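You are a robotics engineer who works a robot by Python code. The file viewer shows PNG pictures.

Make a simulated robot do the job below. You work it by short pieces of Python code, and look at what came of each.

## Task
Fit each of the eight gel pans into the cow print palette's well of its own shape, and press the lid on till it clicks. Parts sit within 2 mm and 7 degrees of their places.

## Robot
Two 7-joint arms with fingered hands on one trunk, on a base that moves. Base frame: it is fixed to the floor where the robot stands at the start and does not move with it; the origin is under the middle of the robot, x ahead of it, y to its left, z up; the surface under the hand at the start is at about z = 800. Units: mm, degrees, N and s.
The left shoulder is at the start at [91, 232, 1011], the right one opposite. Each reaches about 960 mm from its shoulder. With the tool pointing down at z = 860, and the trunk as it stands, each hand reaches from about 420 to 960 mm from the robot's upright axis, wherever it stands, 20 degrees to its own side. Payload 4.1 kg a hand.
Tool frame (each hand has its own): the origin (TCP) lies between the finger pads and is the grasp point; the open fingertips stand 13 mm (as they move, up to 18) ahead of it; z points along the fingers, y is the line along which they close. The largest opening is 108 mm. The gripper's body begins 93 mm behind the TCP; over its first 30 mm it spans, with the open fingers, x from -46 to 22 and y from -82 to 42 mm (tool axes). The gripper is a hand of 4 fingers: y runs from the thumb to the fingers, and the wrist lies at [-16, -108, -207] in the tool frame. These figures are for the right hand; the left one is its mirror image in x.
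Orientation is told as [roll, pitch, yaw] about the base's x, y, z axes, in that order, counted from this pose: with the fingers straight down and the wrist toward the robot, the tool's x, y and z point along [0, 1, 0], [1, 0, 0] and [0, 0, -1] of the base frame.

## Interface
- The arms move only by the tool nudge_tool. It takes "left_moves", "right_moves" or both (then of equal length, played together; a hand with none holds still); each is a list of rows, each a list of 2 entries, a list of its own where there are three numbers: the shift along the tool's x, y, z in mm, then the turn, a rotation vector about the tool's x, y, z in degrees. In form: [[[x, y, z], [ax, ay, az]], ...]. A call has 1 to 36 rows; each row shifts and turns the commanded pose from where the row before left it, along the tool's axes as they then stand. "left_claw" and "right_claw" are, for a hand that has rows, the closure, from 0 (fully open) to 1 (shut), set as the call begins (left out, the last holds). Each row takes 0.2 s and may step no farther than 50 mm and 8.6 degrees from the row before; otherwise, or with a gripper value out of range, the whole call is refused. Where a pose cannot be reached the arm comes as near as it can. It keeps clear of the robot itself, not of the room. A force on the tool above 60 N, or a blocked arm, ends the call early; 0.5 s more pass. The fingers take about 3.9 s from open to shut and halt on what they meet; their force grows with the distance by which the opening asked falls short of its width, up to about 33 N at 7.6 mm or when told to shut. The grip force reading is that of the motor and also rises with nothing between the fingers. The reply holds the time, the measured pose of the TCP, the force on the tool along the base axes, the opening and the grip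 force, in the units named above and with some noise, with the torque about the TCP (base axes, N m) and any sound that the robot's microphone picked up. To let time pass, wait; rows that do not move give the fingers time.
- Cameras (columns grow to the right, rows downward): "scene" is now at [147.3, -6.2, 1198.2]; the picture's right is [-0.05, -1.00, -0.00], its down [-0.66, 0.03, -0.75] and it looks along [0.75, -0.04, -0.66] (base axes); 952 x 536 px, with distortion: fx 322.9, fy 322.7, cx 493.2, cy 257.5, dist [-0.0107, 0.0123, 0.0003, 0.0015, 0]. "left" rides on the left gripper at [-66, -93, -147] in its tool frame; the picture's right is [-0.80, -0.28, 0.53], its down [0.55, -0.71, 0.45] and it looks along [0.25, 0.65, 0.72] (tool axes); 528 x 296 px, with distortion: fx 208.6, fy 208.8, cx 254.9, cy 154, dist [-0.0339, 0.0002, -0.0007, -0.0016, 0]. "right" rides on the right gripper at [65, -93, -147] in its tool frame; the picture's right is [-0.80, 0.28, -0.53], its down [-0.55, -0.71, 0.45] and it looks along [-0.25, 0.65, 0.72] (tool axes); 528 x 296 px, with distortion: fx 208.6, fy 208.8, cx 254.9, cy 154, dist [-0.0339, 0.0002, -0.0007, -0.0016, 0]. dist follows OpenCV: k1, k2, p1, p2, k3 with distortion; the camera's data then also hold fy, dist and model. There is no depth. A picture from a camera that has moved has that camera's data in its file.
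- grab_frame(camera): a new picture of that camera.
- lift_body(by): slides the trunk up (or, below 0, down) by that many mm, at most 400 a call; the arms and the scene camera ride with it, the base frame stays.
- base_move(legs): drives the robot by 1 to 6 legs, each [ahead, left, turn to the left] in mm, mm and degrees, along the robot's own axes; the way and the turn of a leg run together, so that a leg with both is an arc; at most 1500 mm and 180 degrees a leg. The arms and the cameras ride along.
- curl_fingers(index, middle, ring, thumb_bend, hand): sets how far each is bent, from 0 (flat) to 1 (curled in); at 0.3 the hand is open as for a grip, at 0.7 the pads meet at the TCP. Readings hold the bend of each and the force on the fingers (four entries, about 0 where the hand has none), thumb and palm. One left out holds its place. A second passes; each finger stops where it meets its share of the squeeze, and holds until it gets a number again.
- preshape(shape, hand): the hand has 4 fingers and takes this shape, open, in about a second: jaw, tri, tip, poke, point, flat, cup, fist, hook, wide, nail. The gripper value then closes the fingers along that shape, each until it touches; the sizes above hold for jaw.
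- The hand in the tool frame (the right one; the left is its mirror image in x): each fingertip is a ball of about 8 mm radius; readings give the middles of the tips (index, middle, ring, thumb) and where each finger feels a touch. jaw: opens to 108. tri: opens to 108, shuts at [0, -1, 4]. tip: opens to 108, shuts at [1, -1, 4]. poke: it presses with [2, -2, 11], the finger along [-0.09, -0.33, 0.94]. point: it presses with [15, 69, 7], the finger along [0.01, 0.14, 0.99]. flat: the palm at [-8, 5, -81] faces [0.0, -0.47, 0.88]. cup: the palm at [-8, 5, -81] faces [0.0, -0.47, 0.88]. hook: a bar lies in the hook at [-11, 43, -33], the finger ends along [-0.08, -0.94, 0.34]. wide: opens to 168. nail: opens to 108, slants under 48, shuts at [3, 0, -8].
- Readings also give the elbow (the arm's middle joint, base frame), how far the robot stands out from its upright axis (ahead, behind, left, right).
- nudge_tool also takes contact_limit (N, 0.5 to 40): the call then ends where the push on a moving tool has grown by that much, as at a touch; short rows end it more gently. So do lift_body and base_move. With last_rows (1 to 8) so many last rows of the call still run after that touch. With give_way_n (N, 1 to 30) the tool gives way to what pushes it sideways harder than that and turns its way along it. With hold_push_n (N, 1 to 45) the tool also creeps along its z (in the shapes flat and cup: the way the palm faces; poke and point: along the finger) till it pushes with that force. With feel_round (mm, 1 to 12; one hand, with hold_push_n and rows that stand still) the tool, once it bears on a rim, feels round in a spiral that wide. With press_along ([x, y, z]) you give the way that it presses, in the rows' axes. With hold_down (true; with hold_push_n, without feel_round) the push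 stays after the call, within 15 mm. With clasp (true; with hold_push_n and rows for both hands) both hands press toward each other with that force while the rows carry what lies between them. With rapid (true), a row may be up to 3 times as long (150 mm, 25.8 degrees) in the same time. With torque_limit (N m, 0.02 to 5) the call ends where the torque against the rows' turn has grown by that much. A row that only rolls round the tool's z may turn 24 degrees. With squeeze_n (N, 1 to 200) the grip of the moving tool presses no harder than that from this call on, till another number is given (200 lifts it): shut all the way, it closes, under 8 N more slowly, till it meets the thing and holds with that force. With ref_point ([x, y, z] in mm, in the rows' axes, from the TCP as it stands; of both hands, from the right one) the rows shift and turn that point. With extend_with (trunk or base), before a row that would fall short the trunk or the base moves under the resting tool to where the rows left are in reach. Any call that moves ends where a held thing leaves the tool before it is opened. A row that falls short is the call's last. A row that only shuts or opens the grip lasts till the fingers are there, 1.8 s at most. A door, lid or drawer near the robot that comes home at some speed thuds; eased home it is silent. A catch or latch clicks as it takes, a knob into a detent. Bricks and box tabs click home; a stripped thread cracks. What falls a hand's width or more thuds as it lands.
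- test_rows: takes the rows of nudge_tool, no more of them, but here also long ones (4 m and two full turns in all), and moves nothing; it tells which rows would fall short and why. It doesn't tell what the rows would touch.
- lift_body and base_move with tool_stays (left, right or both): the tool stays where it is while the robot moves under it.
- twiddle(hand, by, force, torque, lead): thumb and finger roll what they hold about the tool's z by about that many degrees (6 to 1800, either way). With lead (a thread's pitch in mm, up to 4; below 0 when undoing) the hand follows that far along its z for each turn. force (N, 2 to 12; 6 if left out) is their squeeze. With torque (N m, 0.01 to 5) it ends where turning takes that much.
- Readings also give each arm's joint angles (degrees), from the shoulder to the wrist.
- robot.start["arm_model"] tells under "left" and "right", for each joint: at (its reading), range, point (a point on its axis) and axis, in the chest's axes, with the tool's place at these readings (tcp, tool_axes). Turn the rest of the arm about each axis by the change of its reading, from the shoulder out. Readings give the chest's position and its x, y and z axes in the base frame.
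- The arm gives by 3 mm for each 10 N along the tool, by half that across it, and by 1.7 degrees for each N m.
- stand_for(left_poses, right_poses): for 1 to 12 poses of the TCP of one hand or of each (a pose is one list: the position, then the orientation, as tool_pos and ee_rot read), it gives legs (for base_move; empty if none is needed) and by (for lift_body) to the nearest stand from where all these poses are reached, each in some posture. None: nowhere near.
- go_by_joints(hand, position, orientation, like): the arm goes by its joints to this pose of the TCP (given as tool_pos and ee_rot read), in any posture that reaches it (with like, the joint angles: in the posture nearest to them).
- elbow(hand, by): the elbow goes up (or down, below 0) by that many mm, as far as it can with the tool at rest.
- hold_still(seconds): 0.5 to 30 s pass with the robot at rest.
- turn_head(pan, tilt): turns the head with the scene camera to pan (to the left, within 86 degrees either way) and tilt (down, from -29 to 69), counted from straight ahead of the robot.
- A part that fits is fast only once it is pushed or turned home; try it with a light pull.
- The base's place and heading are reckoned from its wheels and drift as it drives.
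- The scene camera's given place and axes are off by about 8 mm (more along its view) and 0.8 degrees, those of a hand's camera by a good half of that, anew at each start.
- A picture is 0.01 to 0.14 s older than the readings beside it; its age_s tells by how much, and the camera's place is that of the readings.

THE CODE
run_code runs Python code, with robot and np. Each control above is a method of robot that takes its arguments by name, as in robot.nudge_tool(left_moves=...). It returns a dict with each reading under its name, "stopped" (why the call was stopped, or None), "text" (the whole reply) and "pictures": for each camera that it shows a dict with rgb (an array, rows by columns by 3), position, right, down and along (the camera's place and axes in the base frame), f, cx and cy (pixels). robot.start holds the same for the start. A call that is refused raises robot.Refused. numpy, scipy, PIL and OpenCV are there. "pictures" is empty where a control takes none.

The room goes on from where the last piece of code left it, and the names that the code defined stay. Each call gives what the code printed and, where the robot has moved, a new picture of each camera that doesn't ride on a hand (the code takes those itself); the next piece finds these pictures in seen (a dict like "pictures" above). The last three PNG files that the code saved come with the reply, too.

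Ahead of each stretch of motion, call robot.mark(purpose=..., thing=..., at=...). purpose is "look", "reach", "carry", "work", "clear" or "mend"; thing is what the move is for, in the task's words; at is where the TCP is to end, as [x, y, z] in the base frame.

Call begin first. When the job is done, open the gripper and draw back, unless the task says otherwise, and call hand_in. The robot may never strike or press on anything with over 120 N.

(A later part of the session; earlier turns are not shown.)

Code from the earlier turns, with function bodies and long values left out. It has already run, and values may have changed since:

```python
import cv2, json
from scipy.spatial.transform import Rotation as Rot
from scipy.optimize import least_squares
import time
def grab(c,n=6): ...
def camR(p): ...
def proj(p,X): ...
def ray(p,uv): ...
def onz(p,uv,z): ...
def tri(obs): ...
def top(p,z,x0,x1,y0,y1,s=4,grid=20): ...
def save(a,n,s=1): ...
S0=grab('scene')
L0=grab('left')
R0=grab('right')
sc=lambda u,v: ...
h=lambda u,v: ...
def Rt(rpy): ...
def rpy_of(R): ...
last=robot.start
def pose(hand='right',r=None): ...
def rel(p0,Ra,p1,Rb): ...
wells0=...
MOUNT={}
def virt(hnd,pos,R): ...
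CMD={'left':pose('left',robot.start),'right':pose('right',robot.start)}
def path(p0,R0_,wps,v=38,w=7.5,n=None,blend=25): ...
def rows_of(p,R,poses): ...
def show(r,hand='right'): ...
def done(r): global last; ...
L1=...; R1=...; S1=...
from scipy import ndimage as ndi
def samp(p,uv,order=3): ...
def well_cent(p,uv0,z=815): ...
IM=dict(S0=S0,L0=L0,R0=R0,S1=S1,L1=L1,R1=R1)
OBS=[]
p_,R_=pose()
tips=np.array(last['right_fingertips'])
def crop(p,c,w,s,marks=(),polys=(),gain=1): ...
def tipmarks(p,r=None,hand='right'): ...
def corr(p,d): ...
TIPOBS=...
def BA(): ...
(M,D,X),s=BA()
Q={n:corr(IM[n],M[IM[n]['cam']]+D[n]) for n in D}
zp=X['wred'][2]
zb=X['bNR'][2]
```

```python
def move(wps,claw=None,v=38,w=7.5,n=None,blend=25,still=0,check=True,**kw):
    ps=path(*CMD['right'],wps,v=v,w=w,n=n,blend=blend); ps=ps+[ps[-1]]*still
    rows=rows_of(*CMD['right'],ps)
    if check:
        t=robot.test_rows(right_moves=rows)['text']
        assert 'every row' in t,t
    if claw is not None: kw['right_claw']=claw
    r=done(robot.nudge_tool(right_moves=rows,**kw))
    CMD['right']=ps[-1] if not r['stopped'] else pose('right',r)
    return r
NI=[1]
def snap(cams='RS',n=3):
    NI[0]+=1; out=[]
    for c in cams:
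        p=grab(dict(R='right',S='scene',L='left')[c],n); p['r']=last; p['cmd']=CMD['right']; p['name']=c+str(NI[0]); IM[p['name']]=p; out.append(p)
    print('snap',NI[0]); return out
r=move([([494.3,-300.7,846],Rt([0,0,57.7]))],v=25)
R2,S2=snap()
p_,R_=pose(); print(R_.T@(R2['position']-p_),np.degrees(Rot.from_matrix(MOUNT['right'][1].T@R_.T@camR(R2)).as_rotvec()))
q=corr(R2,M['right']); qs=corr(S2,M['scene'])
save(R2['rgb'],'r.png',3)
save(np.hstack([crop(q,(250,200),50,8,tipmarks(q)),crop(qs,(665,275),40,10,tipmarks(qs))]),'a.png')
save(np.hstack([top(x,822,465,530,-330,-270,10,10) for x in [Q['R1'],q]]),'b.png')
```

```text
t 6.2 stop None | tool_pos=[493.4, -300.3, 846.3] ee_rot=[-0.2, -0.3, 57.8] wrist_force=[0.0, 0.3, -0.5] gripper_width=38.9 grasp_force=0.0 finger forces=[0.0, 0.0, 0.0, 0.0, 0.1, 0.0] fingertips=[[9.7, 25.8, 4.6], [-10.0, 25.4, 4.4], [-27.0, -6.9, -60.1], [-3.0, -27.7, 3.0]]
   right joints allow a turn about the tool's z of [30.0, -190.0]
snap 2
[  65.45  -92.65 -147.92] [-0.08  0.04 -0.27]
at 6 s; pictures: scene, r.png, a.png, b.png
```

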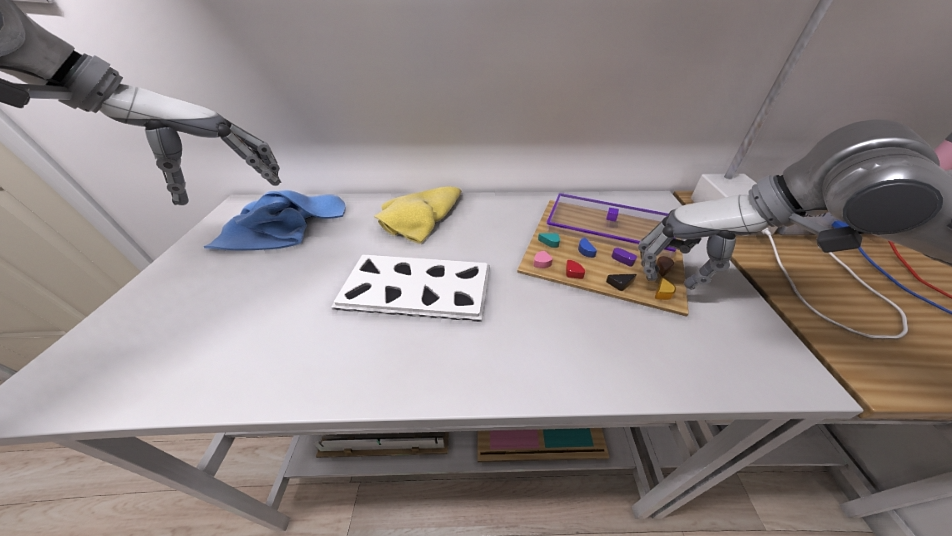

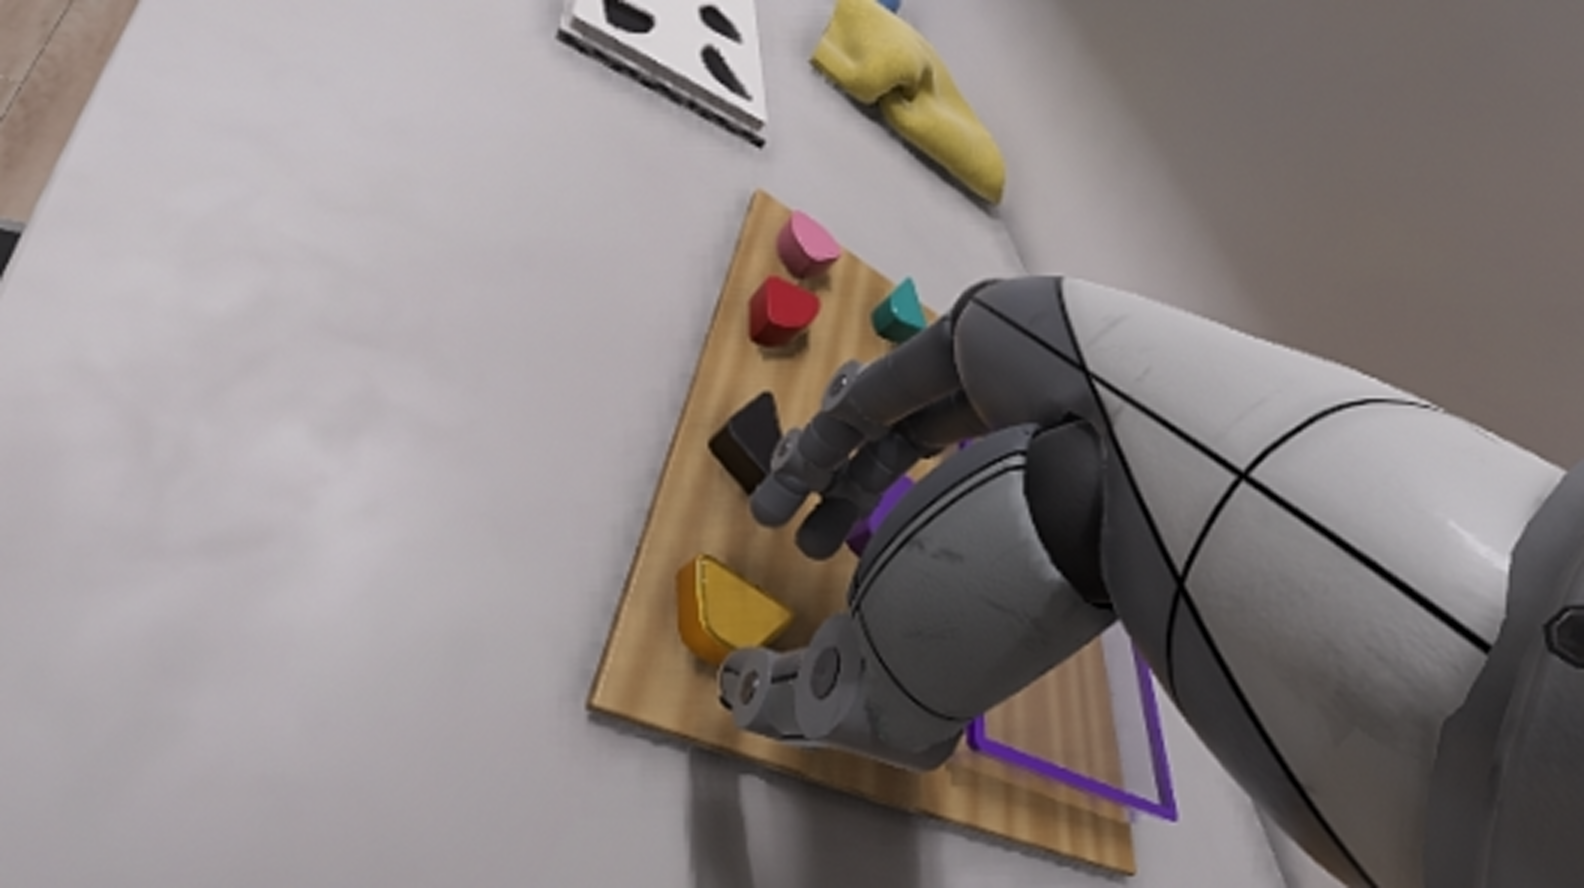

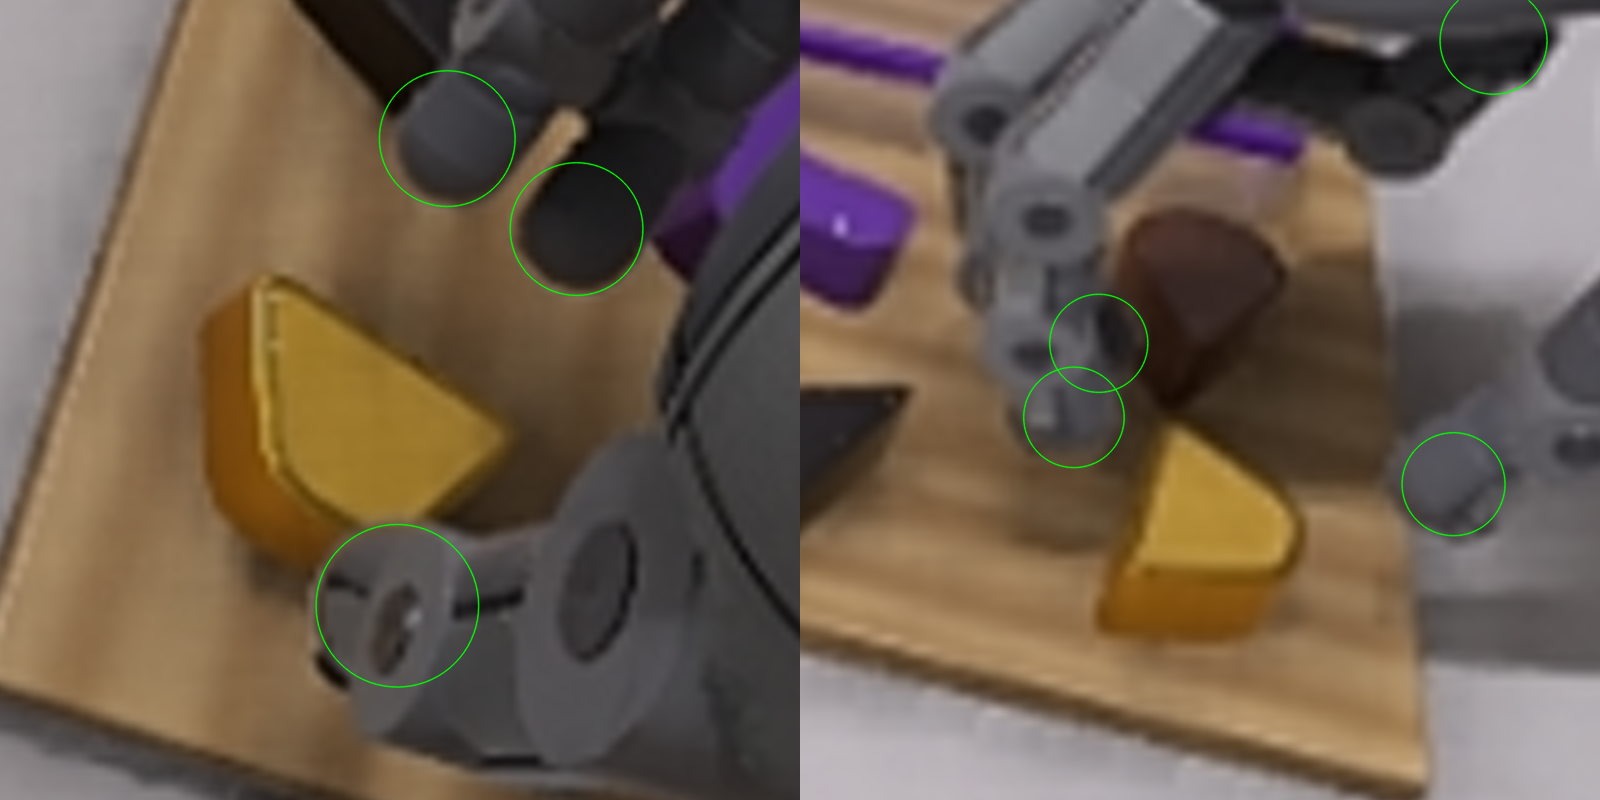

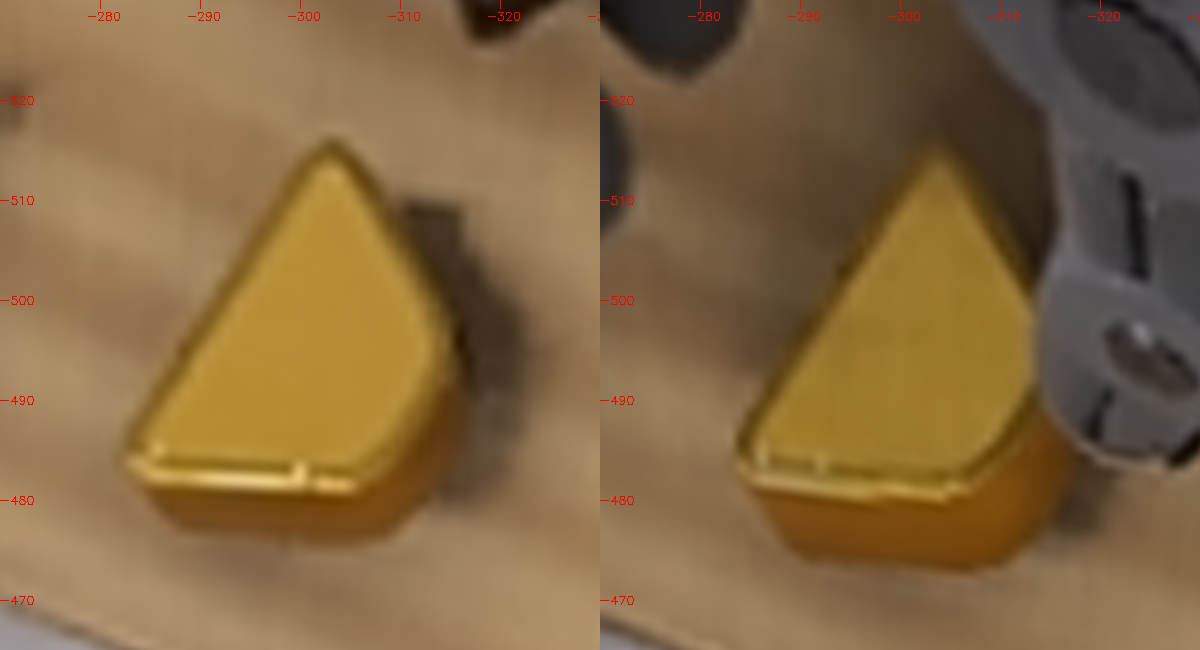

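```python
COL=list(wells0)
_a=np.arange(32)*2*np.pi/32; CIRC=np.c_[np.cos(_a),np.sin(_a)]
def hull(Pn):
    i=cv2.convexHull((Pn-Pn.mean(0)).astype(np.float32),returnPoints=False)[:,0]; H=Pn[i]
    H=H[np.linalg.norm(np.roll(H,-1,0)-H,axis=1)>1e-3]
    if np.sum(H[:,0]*np.roll(H[:,1],-1)-H[:,1]*np.roll(H[:,0],-1))<0: H=H[::-1]
    return H
_oc={}
def outline(sp,d=0.):
    key=(sp.tobytes(),float(d))
    if key in _oc: return _oc[key]
    S=sp.reshape(-1,4); n=len(S); C=[]
    for i in range(n):
        a,b=S[i],S[(i+1)%n]; C.append(a[None,:3]); sag=a[3]
        if sag>1e-3:
            e=b[:2]-a[:2]; L=np.linalg.norm(e); e=e/L; nn=np.array([e[1],-e[0]]); ha=2*np.arctan(2*sag/L); R=L/2/np.sin(ha)
            t=np.linspace(-1,1,18)[1:-1]; c=(a[:2]+b[:2])/2+nn*(sag-R)
            C.append(np.c_[c+R*(np.outer(np.sin(t*ha),e)+np.outer(np.cos(t*ha),nn)),a[2]+(b[2]-a[2])*(t+1)/2])
    C=np.vstack(C); H=hull((C[:,None,:2]+np.maximum(C[:,2]+d,.02)[:,None,None]*CIRC).reshape(-1,2))
    if len(_oc)>3000:_oc.clear()
    _oc[key]=H; return H
def sdist(H,x):
    e=np.roll(H,-1,0)-H; nn=np.c_[e[:,1],-e[:,0]]/np.linalg.norm(e,axis=1)[:,None]
    return (x@nn.T-(H*nn).sum(1)).max(1)
def resample(H,step):
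    e=np.roll(H,-1,0)-H; L=np.linalg.norm(e,axis=1); T=np.r_[0,np.cumsum(L)]; t=np.arange(0,T[-1],step); i=np.searchsorted(T,t,'right')-1
    return H[i]+e[i]*((t-T[i])/L[i])[:,None],np.c_[e[i,1],-e[i,0]]/L[i][:,None]
def Rz(a): a=np.radians(a); return np.array([[np.cos(a),-np.sin(a),0],[np.sin(a),np.cos(a),0],[0,0,1]])
def z3(o,z): return np.c_[o,np.full(len(o),z)]
def panpts(sp,H):  # local frame, z=0 at the top
    o=outline(sp); return np.vstack([z3(o,-H),z3(o,-1),z3(outline(sp,-1.),0)])
def hue_ok(k,C):
    r,g,b=(C+3).T
    return dict(yellow=(r>2.6*b)&(g>1.8*b),red=(r>2.2*g)&(r>2*b),pink=(r>1.3*g)&(b>1.05*g)&(r>b),teal=(g>1.4*r)&(g>.85*b),blue=(b>1.5*r)&(b>1.25*g)&(g>r),
       purple=(b>1.5*g)&(r>1.25*g),brown=(r>1.35*g)&(g<1.5*b)&(r<120),black=(C.max(1)<62)&(r-b<19),well=C.max(1)<125)[k]
def occl(p,uv):
    r=p['r']; p_,R_=pose('right',r); T=np.array(r['right_fingertips']); bad=np.zeros(len(uv),bool)
    for i,dv,rad in [(0,[0,4,-25],8.5),(1,[0,4,-25],8.5),(3,[-3,-22,-25],10.)]:
        Xs=p_+(T[i]+np.outer(np.linspace(0,1.6,9),dv))@R_.T; dep=(Xs-p['position'])@p['along']
        if dep.min()<20: continue
        bad|=(np.linalg.norm(uv[:,None]-proj(p,Xs),axis=2)<rad*p['f']/dep+2.2).any(1)
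    if p['cam']=='right':
        for j,x in enumerate(uv):
            if cv2.pointPolygonTest(HANDPOLY,(float(x[0]),float(x[1])),True)>-3: bad[j]=True
    return bad
HANDPOLY=(np.array([[980,275],[820,370],[775,440],[860,540],[845,605],[795,650],[790,745],[920,775],[965,740],[1110,630],[1370,888],[1584,888],[1584,460],[1100,275]])/3).astype(np.float32)
def edges(p,H,k,w=2.6,step=1.):
    x,nn=resample(H,step); t=np.arange(-w-.4,w+.41,.2); pr=samp(p,x[:,None]+nn[:,None]*t[:,None])
    Ci=pr[:,:5].mean(1); Co=pr[:,-5:].mean(1)
    lam=8. if k not in('well','black') else 200.
    A=np.concatenate([np.stack([Ci,Co],-1),np.full((len(x),1,2),lam)],1); Y=np.concatenate([pr,np.full(pr.shape[:2]+(1,),lam)],2)
    b=np.einsum('nij,ntj->nti',np.linalg.pinv(A),Y)[...,1]
    hh,ww=p['rgb'].shape[:2]
    ok=hue_ok(k,Ci)&~hue_ok(k,Co)&(np.linalg.norm(Ci-Co,axis=1)>28)&(x.min(1)>4)&(x[:,0]<ww-5)&(x[:,1]<hh-5)&~occl(p,x)
    if k=='well': ok&=(np.ptp(Co,axis=1)<22)&(np.ptp(Ci,axis=1)<16)&(Co.mean(1)>1.7*Ci.mean(1))
    out=[]
    for j in np.where(ok)[0]:
        c=np.where((b[j,:-1]<.5)&(b[j,1:]>=.5))[0]
        if len(c)!=1: continue
        c=c[0]; out.append(x[j]+nn[j]*(t[c]+.2*(.5-b[j,c])/(b[j,c+1]-b[j,c])))
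    return np.array(out).reshape(-1,2)
def solve(PR,blocks,free,it=4,verbose=False):
    off={};n=0
    for k in free: off[k]=n; n+=len(PR[k])
    for _ in range(it):
        A=np.zeros((n,n)); g=np.zeros(n); cost=0
        for f,names,rob in blocks:
            fr=[k for k in names if k in off]
            if not fr: continue
            args=[PR[k] for k in names]; r0=f(*args); J=[];idx=[]
            for a,k in enumerate(names):
                if k not in off: continue
                for j in range(len(PR[k])):
                    v=PR[k].copy(); v[j]+=2e-2; a2=list(args); a2[a]=v; J.append((f(*a2)-r0)/2e-2); idx.append(off[k]+j)
            J=np.array(J).T; w=1/(1+(r0/rob)**2) if rob else np.ones(len(r0))
            A[np.ix_(idx,idx)]+=J.T@(J*w[:,None]); g[idx]+=J.T@(w*r0); cost+=np.sum(w*r0*r0)
        dx=-np.linalg.solve(A+np.eye(n)*.05,g)
        for k in free: PR[k]=PR[k]+dx[off[k]:off[k]+len(PR[k])]
        if verbose: print(round(cost,1),end=' ')
    return A,off
init=dict(black=[(183,125,0),(125,332,0),(372,403,0)],brown=[(755,440,0),(712,268,125),(578,385,0)],pink=[(948,392,28),(1157,476,0),(1146,298,28)],blue=[(1308,445,115),(1560,323,0)],
 purple=[(72,740,0),(136,805,0),(298,660,48),(229,583,0)],yellow=[(508,627,0),(567,872,0),(694,770,7),(667,663,0)],teal=[(963,630,0),(951,830,14),(1020,927,2),(1129,820,0)],red=[(1313,740,0),(1323,940,0),(1519,931,55)])
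PR={'M'+c:M[c].copy() for c in M}; WC={k:X['w'+k][:2].copy() for k in COL}
for n in IM: PR['D'+n]=D.get(n,np.zeros(6)).copy()
for k in COL:
    PR['s'+k]=np.array([[610-v/7-WC[k][0],230-u/7-WC[k][1],1.2,sg/7] for u,v,sg in init[k]]).ravel()
S_INIT={k:PR['s'+k].copy() for k in COL}
for k,v in dict(black=(517.5,-237,56),brown=(553,-326,-67),pink=(575,-110.5,24),blue=(606,-198.5,-102),purple=(577.5,-262,91),yellow=(494.5,-301,-44),teal=(634,-138,42),red=(548,-162,-11)).items(): PR['p'+k]=np.array(v,float)
PR['z']=np.array([822.5,17.]); PR['zw']=np.array([813.1,.6])
for k in X:
    if k[0]!='w': PR['X'+k]=X[k].copy()
def cam(n): return corr(IM[n],PR['M'+IM[n]['cam']]+PR.get('D'+n,np.zeros(6)))
def pan_sil(q,s,p,z): return hull(proj(q,panpts(s,z[1])@Rz(p[2]).T+[p[0],p[1],z[0]]))
def well_sil(q,k,s,zw): return hull(proj(q,z3(outline(s,zw[1])+WC[k],zw[0])))
for n in IM: samp(IM[n],np.zeros((1,2)))
def ov(n,ks,s=8,w=32,wells=False):
    q=cam(n); out=[]
    for k in ks:
        H=well_sil(q,k,PR['s'+k],PR['zw']) if wells else pan_sil(q,PR['s'+k],PR['p'+k],PR['z'])
        out.append(crop(q,H.mean(0),w,s,edges(q,H,'well' if wells else k),[H]))
    return np.hstack(out)
save(np.vstack([ov(n,COL,5,24) for n in ['S1','R0','R1','R2']]+[ov(n,COL,5,24,True) for n in ['S1','L1']]),'a.png')
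```

```text
at 6 s; pictures: a.png
```

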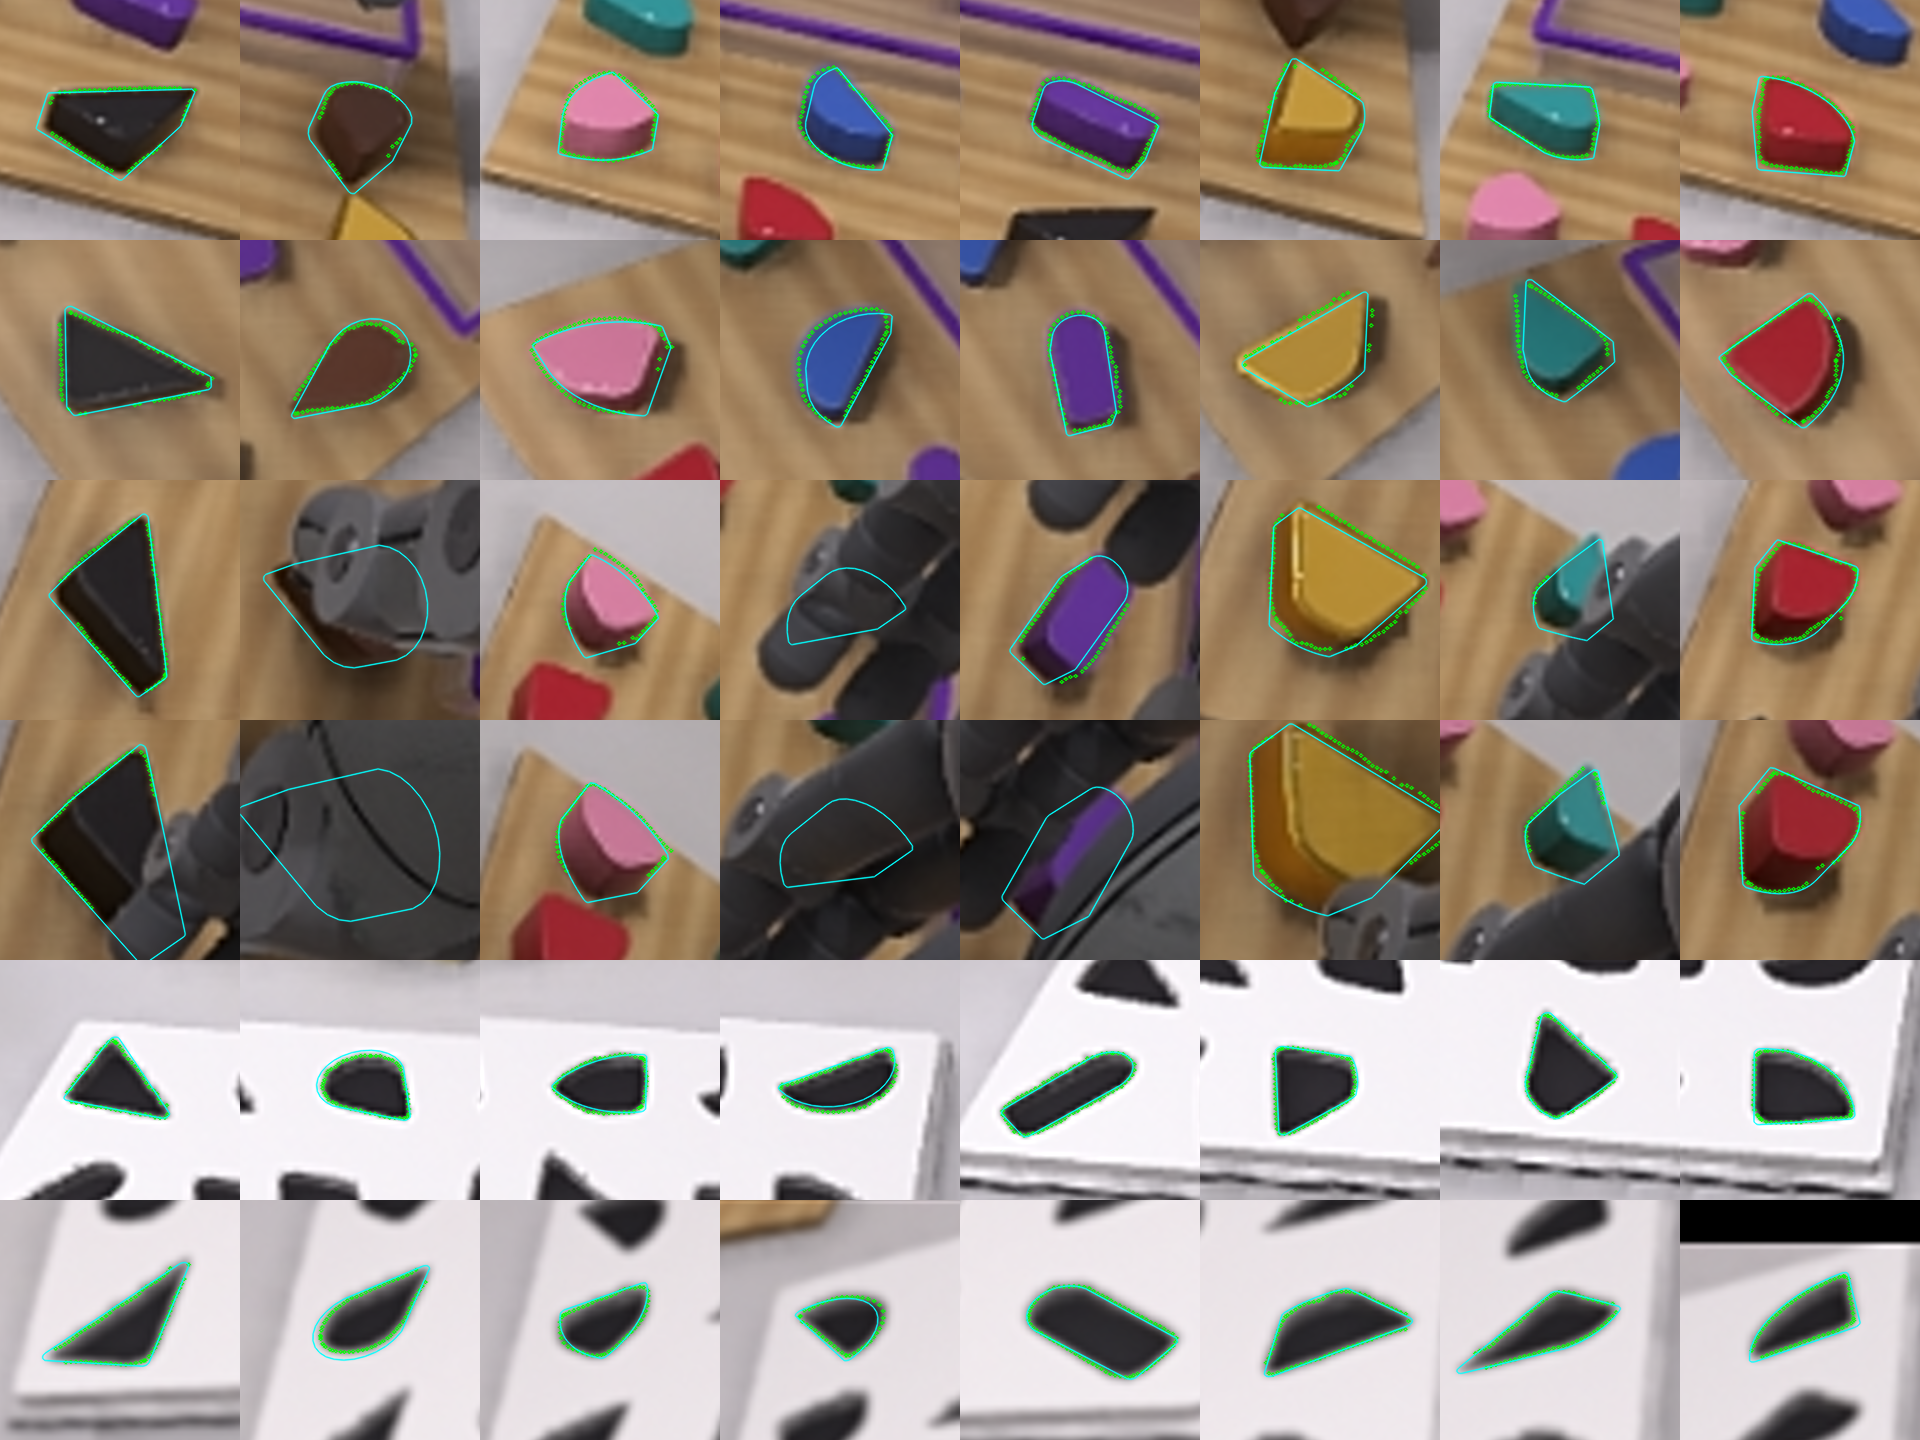

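```python
for c in M: PR['B'+c]=np.zeros(2)
ONBOARD={n:set(COL) for n in IM}; EMPTY={n:set(COL) for n in IM}
OBS+= [('R2','bNL',h(757,188),.6),('R2','bNR',h(588,705),.6),('R2','bFR',h(1135,871),.6),('R2','lNR',h(974,741),.8),('R2','lFR',h(1172,815),.8)]
def visible(q,Xw):
    d=(np.array(Xw)-q['position'])@camR(q)
    if d[2]<50 or abs(d[0]/d[2])>1.6 or abs(d[1]/d[2])>1: return False
    return True
def gblocks(ims,shapes=True):
    B=[]
    for n in ims:
        c=IM[n]['cam']; PR.setdefault('D'+n,np.zeros(6)); samp(IM[n],np.zeros((1,2))); q=cam(n); sg=dict(scene=.7,right=.6,left=1.2)[c]
        for k in COL:
            if k in ONBOARD[n] and visible(q,[*PR['p'+k][:2],820]):
                E=edges(q,pan_sil(q,PR['s'+k],PR['p'+k],PR['z']),k)
                if len(E)>12: B.append((lambda m,d,s,p,z,b,n=n,E=E,sg=sg:(sdist(pan_sil(corr(IM[n],m+d),s,p,z),E)-b[0])/sg,['M'+c,'D'+n,'s'+k,'p'+k,'z','B'+c],.7))
            if k in EMPTY[n] and visible(q,[*WC[k],813]):
                E=edges(q,well_sil(q,k,PR['s'+k],PR['zw']),'well')
                if len(E)>12: B.append((lambda m,d,s,z,b,n=n,E=E,k=k,sg=sg:(sdist(well_sil(corr(IM[n],m+d),k,s,z),E)-b[1])/sg,['M'+c,'D'+n,'s'+k,'zw','B'+c],.7))
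        B.append((lambda d:d/np.array([.6,.6,.6,.1,.1,.1]),['D'+n],0))
    for a,b,uv,s in OBS:
        if b[0]!='w' and a in ims: B.append((lambda m,d,x,a=a,uv=uv,s=s:(proj(corr(IM[a],m+d),x)-uv)/s,['M'+IM[a]['cam'],'D'+a,'X'+b],2))
    for a,i,uv in TIPOBS:
        if a not in ims: continue
        hd='left' if a[0]=='L' else 'right'; p_,R_=pose(hd,IM[a]['r']); x=p_+R_@np.array(IM[a]['r'][hd+'_fingertips'][i])
        B.append((lambda m,d,a=a,uv=uv,x=x:(proj(corr(IM[a],m+d),x)-uv)/1.2,['M'+IM[a]['cam'],'D'+a],2))
    for c in M:
        B.append((lambda m,c=c:m/(np.array([5,5,8,.6,.6,.6])*(1 if c=='scene' else .6)),['M'+c],0)); B.append((lambda b:b/.2,['B'+c],0))
    for g in 'bl': B.append((lambda *xs:(np.array([x[2] for x in xs])-np.mean([x[2] for x in xs]))/.15,['X'+g+k for k in ['NL','NR','FL','FR']],0))
    B.append((lambda x,z:np.array([x[2]-z[0]+z[1]])/.5,['XbNR','z'],0))
    for k in COL:
        sg=np.tile([3,3,1.5,2.],len(S_INIT[k])//4); sg[3::4][S_INIT[k][3::4]==0]=1e-4
        B.append((lambda s,k=k,sg=sg:(s-S_INIT[k])/sg,['s'+k],0))
    return B
def gfit(ims,rounds=3):
    for _ in range(rounds):
        B=gblocks(ims); free=sorted({k for f,ns,r in B for k in ns}); A,off=solve(PR,B,free,2,True)
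    sd=np.sqrt(np.diag(np.linalg.inv(A+1e-6*np.eye(len(A))))); print()
    for k in free:
        if k[0] in 'MzB': print(k,PR[k],'+-',sd[off[k]:off[k]+len(PR[k])])
        elif k[0] in 'Dp': print(k,PR[k])
t=time.time(); gfit(list(IM),4); print(time.time()-t)
save(np.vstack([ov(n,COL,5,24) for n in ['S1','R0','R1','R2']]+[ov(n,COL,5,24,True) for n in ['S1']]),'a.png')
for k in COL: print(k,PR['s'+k].reshape(-1,4).round(1).tolist())
```

```text
993.6 414.7 407.9 363.6 364.2 363.5 364.3 364.6 
Bleft [-0.03 -0.35] +- [0.12 0.09]
Bright [ 0.01 -0.1 ] +- [0.08 0.06]
Bscene [-0.07 -0.13] +- [0.07 0.08]
DL0 [ 0.37  0.01  0.02  0.01  0.05 -0.04]
DL1 [-0.32  0.37  0.09 -0.04 -0.05  0.03]
DR0 [ 0.06  0.24 -0.49 -0.05  0.    0.  ]
DR1 [-0.25  0.03  0.38 -0.01 -0.08 -0.04]
DR2 [ 0.06 -0.21  0.16  0.03  0.04 -0.02]
DS0 [ 0.04 -0.11 -0.   -0.01 -0.   -0.  ]
DS1 [-0.01  0.08  0.02  0.   -0.01 -0.01]
DS2 [-0.06  0.03 -0.04  0.01  0.01 -0.01]
Mleft [ 1.27  9.45  6.65 -0.32 -0.07 -0.18] +- [1.06 0.85 1.37 0.13 0.19 0.11]
Mright [-3.14  1.55  3.47 -0.27 -0.51 -0.67] +- [0.64 0.65 0.87 0.09 0.1  0.09]
Mscene [-2.13 -0.1  -4.67  0.02 -0.13 -0.66] +- [1.12 0.92 0.98 0.09 0.11 0.08]
pblack [ 516.76 -237.07   54.75]
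pblue [ 606.11 -198.76 -100.07]
pbrown [ 553.33 -325.52  -70.55]
ppink [ 574.39 -111.16   25.96]
ppurple [ 578.68 -262.72   95.32]
pred [ 547.09 -162.8   -14.17]
pteal [ 633.52 -136.84   44.59]
pyellow [ 495.03 -300.49  -45.03]
z [823.78  16.45] +- [0.73 0.19]
zw [812.57   0.68] +- [0.74 0.2 ]
5.775386095046997
black [[21.5, 6.7, 2.0, 0.0], [-3.8, 11.4, 3.8, 0.0], [-14.9, -20.4, 1.8, 0.0]]
brown [[-14.5, -14.3, 2.1, 0.0], [7.0, -10.0, 0.6, 17.6], [-8.4, 8.4, 0.3, 0.0]]
pink [[0.2, 15.6, 1.8, 5.8], [-10.0, -11.7, 2.1, 0.0], [12.0, -10.5, 2.2, 5.4]]
blue [[-2.0, 19.7, 2.2, 16.9], [15.3, -13.6, 2.0, 0.0]]
purple [[-6.6, 15.7, 3.2, 0.0], [-14.6, 8.0, 3.5, 0.0], [3.1, -14.4, 1.5, 7.4], [14.7, -4.6, 1.2, 0.0]]
yellow [[14.7, 10.3, 3.4, -0.0], [-17.4, 3.2, 3.2, 0.0], [-6.5, -12.3, 1.4, 2.9], [12.3, -7.7, 1.2, 0.0]]
teal [[21.9, 7.9, 1.9, 0.0], [-4.3, 9.6, 1.1, 2.3], [-17.9, -0.2, 1.1, 1.1], [-2.9, -14.3, 2.1, 0.0]]
red [[14.2, 11.2, 2.4, 0.0], [-8.6, 8.0, 4.2, 0.0], [-9.3, -14.3, 2.9, 6.5]]
at 6 s; pictures: a.png
```

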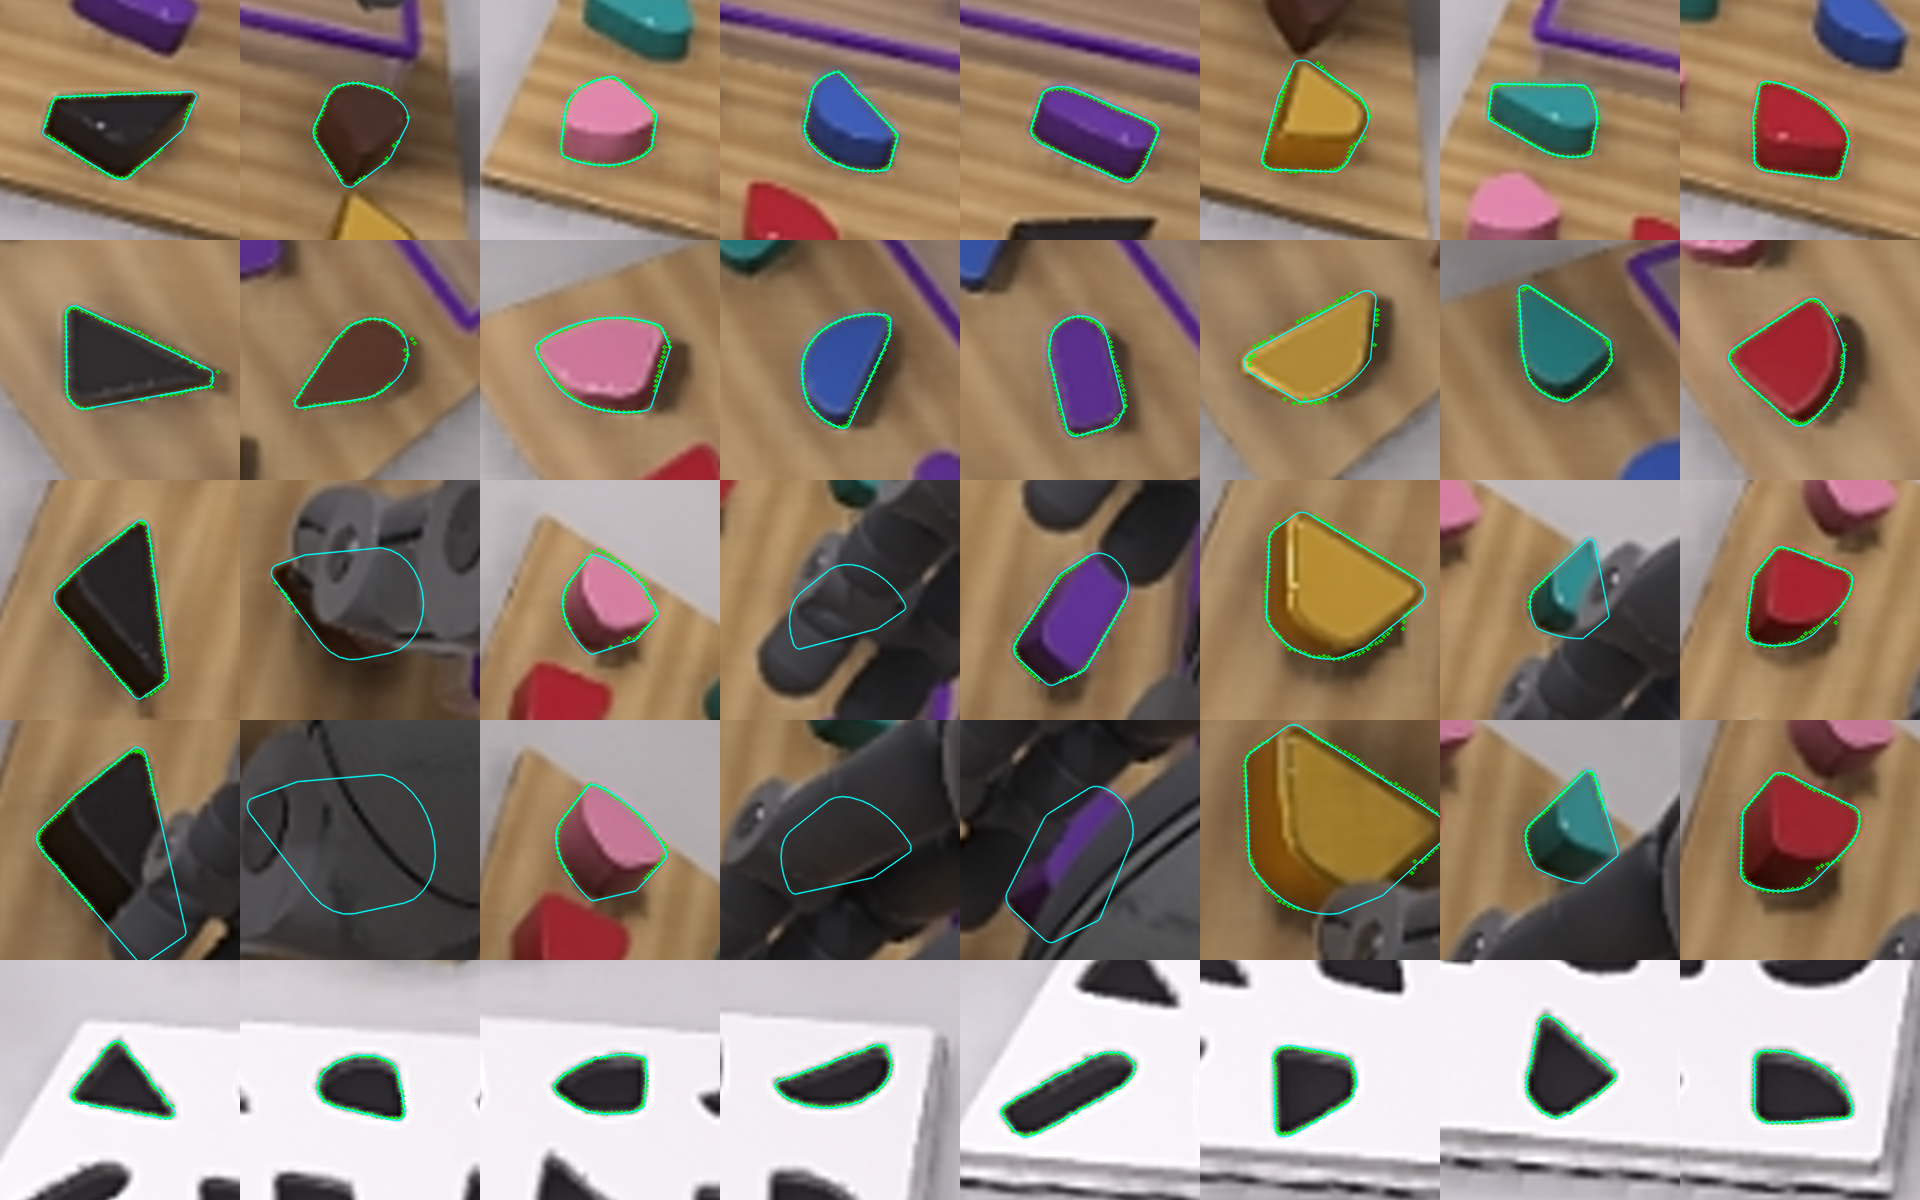

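```python
def gplan(k,yaw,dx=0,xs=(9.5,-10,-1.5),verbose=True):
    p=PR['p'+k]; o=outline(PR['s'+k],7.2)@Rz(p[2])[:2,:2].T; A=Rt([0,0,yaw])[:2,:2]; o=hull(o@A-[dx,0]); x,nn=resample(o,.05); ys=[];an=[]
    for xx,sg in zip(xs,[1]*(len(xs)-1)+[-1]):
        i=np.argmin(np.abs(x[:,0]-xx)+100*(nn[:,1]*sg<0)); ys.append(x[i,1]); an.append(np.degrees(np.arcsin(nn[i,0])))
    yf=np.mean(ys[:-1]); c=(yf+ys[-1])/2+.8
    if verbose: print(k,yaw,dx,'ys',np.round(ys,1),'normals',np.round(an),'width',round(yf-ys[-1]-14.4,1))
    return p[:2]+A@[dx,c],yf-ys[-1]-14.4
xy,wd=gplan('yellow',57.7,0); print(xy)
r=move([([*xy,823],Rt([0,0,57.7]))],claw=1-(wd+9)/108,v=12)
R3,S3=snap()
r=done(robot.nudge_tool(right_moves=[[[0,0,0],[0,0,0]]],right_claw=1,squeeze_n=8))
R4,S4=snap()
save(np.hstack([ov(n,['yellow'],8,40) for n in ['R3','R4','S4']]),'a.png')
```

```text
yellow 57.7 0 ys [ 17.4  17.4 -21.8] normals [ 0.  0. -4.] width 24.8
[ 494.29 -301.66]
t 7.2 stop None | tool_pos=[495.4, -302.5, 823.4] ee_rot=[-0.2, -0.3, 57.8] wrist_force=[0.1, -0.4, 0.2] gripper_width=33.4 grasp_force=0.1 finger forces=[0.1, 0.0, 0.1, 0.0, 0.0, 0.1] fingertips=[[9.7, 23.3, 5.4], [-10.2, 25.5, 3.9], [-27.0, -6.9, -60.1], [-2.1, -25.3, 4.1]]
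   right joints allow a turn about the tool's z of [30.0, -190.0]
snap 3
t 8.7 stop None | tool_pos=[495.4, -302.2, 823.7] ee_rot=[-0.2, -0.3, 57.8] wrist_force=[-0.1, -0.2, -0.3] gripper_width=19.2 grasp_force=8.3 finger forces=[4.6, 3.2, 0.0, 0.0, 7.9, 0.0] fingertips=[[10.5, 16.4, 5.2], [-9.5, 16.5, 3.6], [-26.6, -6.8, -64.5], [-1.7, -19.0, 3.4]]
   left_mean force [-0.03, -0.06, 0.04]
   right_mean force [0.07, 0.04, 0.4]
   right_touch [[9.8, 11.0, 4.9], [-10.3, 11.6, 4.2], None, [-1.2, -12.6, 2.6]]
   right joints allow a turn about the tool's z of [30.0, -190.0]
snap 4
at 9 s; pictures: scene, a.png
```

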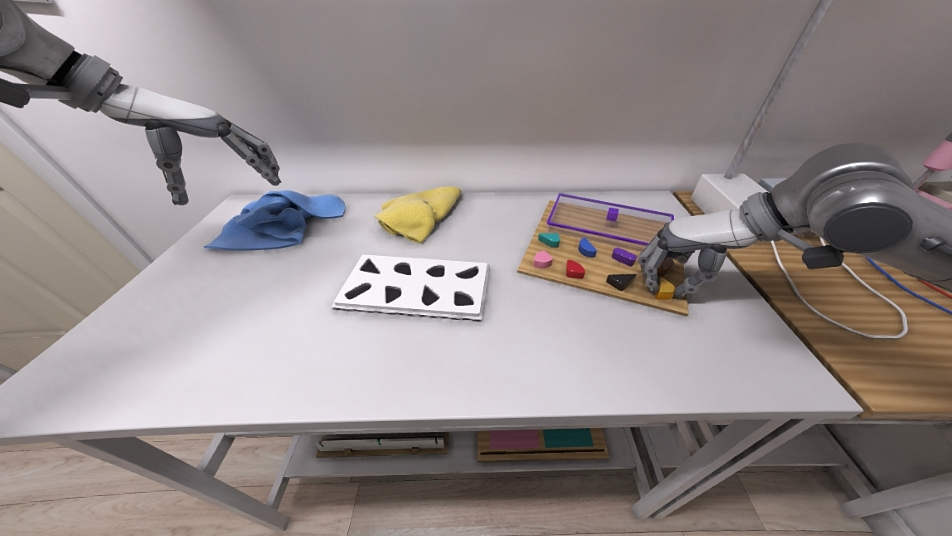

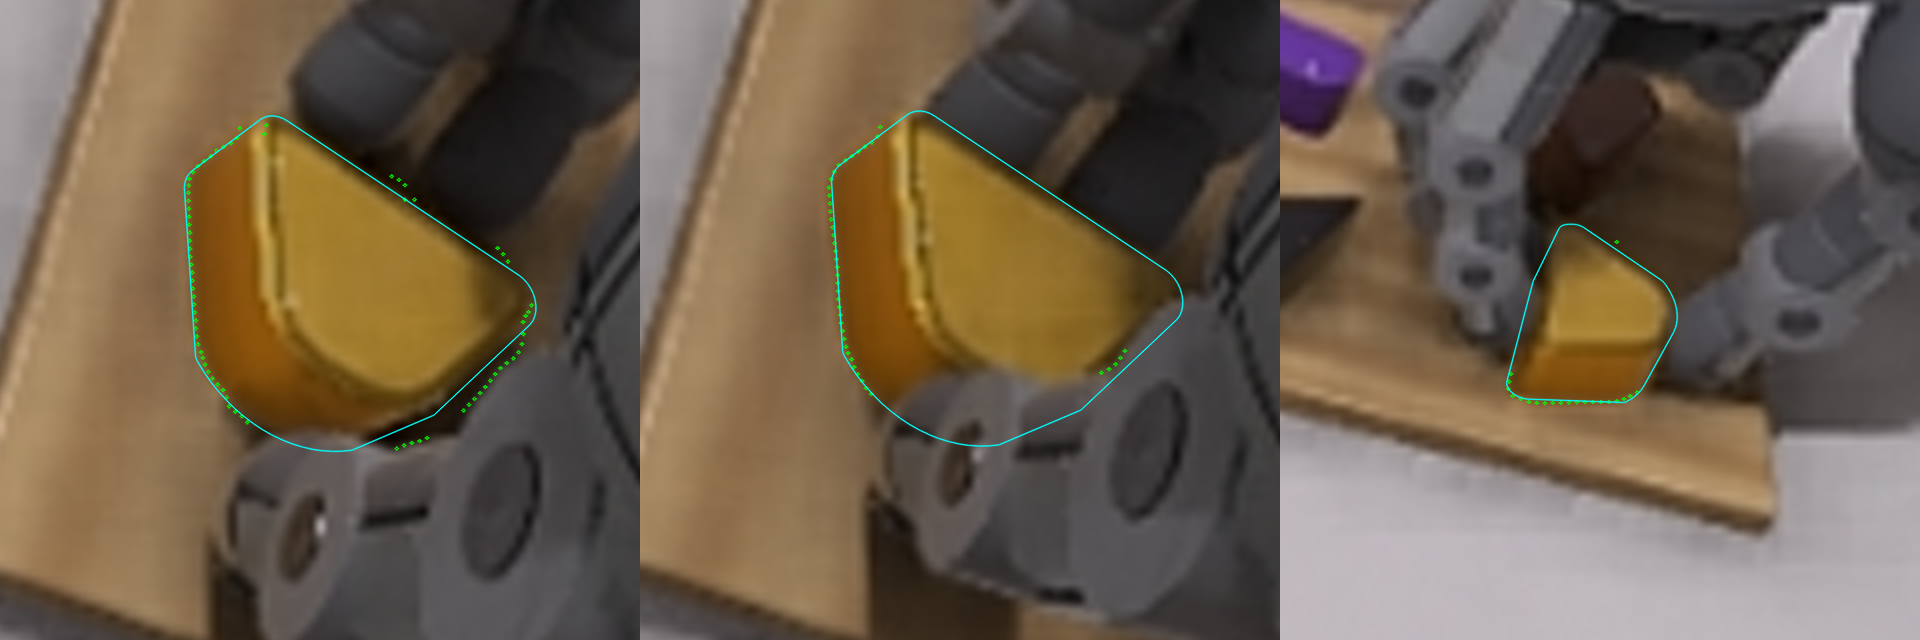

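```python
def T4(p,R): T=np.eye(4); T[:3,:3]=R; T[:3,3]=p; return T
def Tc(q): return T4(q['position'],camR(q))
inv=np.linalg.inv
k='yellow'
Tp=T4([*PR['p'+k][:2],PR['z'][0]],Rz(PR['p'+k][2]))
INCAM=inv(Tc(cam('R4')))@Tp; INTOOL=inv(T4(*CMD['right']))@Tp
G=T4([*WC[k],PR['zw'][0]+PR['z'][1]+8],np.eye(3))@inv(INTOOL)
robot.mark(purpose='carry',thing='yellow gel pan',at=(G[:3,3]-[0,0,11]).tolist())
c,Rc=CMD['right']
r=move([(c+[0,0,45],Rc),([G[0,3],G[1,3]-10,865],G[:3,:3]),(G[:3,3],G[:3,:3])],blend=20)
R5,S5,L5=snap('RSL')
def dr(q,polys,s=3):
    im=np.clip(cv2.resize(q['rgb'],None,fx=s,fy=s,interpolation=cv2.INTER_CUBIC),0,255).astype(np.uint8)
    for H in polys: cv2.polylines(im,[(((H+.5)*s-.5)*16).astype(np.int32)],True,(0,255,255),1,cv2.LINE_AA,4)
    return im
def silT(q,k,T): return hull(proj(q,panpts(PR['s'+k],PR['z'][1])@T[:3,:3].T+T[:3,3]))
q=cam('R5'); Tn=Tc(q)@INCAM; print(Tn)
save(dr(q,[well_sil(q,j,PR['s'+j],PR['zw']) for j in COL]+[silT(q,k,Tn)]),'r.png')
save(np.hstack([crop(cam(n),proj(cam(n),Tn[:3,3]-[0,0,12]),40,8,(),[silT(cam(n),k,Tn),well_sil(cam(n),k,PR['s'+k],PR['zw'])]) for n in ['R5','S5','L5']]),'a.png')
```

```text
t 13.2 stop None | tool_pos=[504.9, 145.1, 835.7] ee_rot=[-0.3, 0.2, 102.6] wrist_force=[0.7, 0.2, -0.2] gripper_width=19.2 grasp_force=8.4 finger forces=[4.5, 3.1, 0.0, 0.0, 7.7, 0.1] fingertips=[[9.1, 16.1, 4.7], [-9.5, 16.5, 3.6], [-26.8, -5.1, -70.5], [-1.7, -19.0, 3.4]]
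   right_touch [[10.6, 10.7, 3.8], [-10.7, 12.0, 4.3], None, [-1.3, -12.7, 2.8]]
   right joints allow a turn about the tool's z of [170.0, -160.0]
snap 5
[[  1.     0.    -0.   504.66]
 [ -0.     1.     0.01 146.02]
 [  0.    -0.01   1.   837.92]
 [  0.     0.     0.     1.  ]]
at 13 s; pictures: scene, r.png, a.png
```

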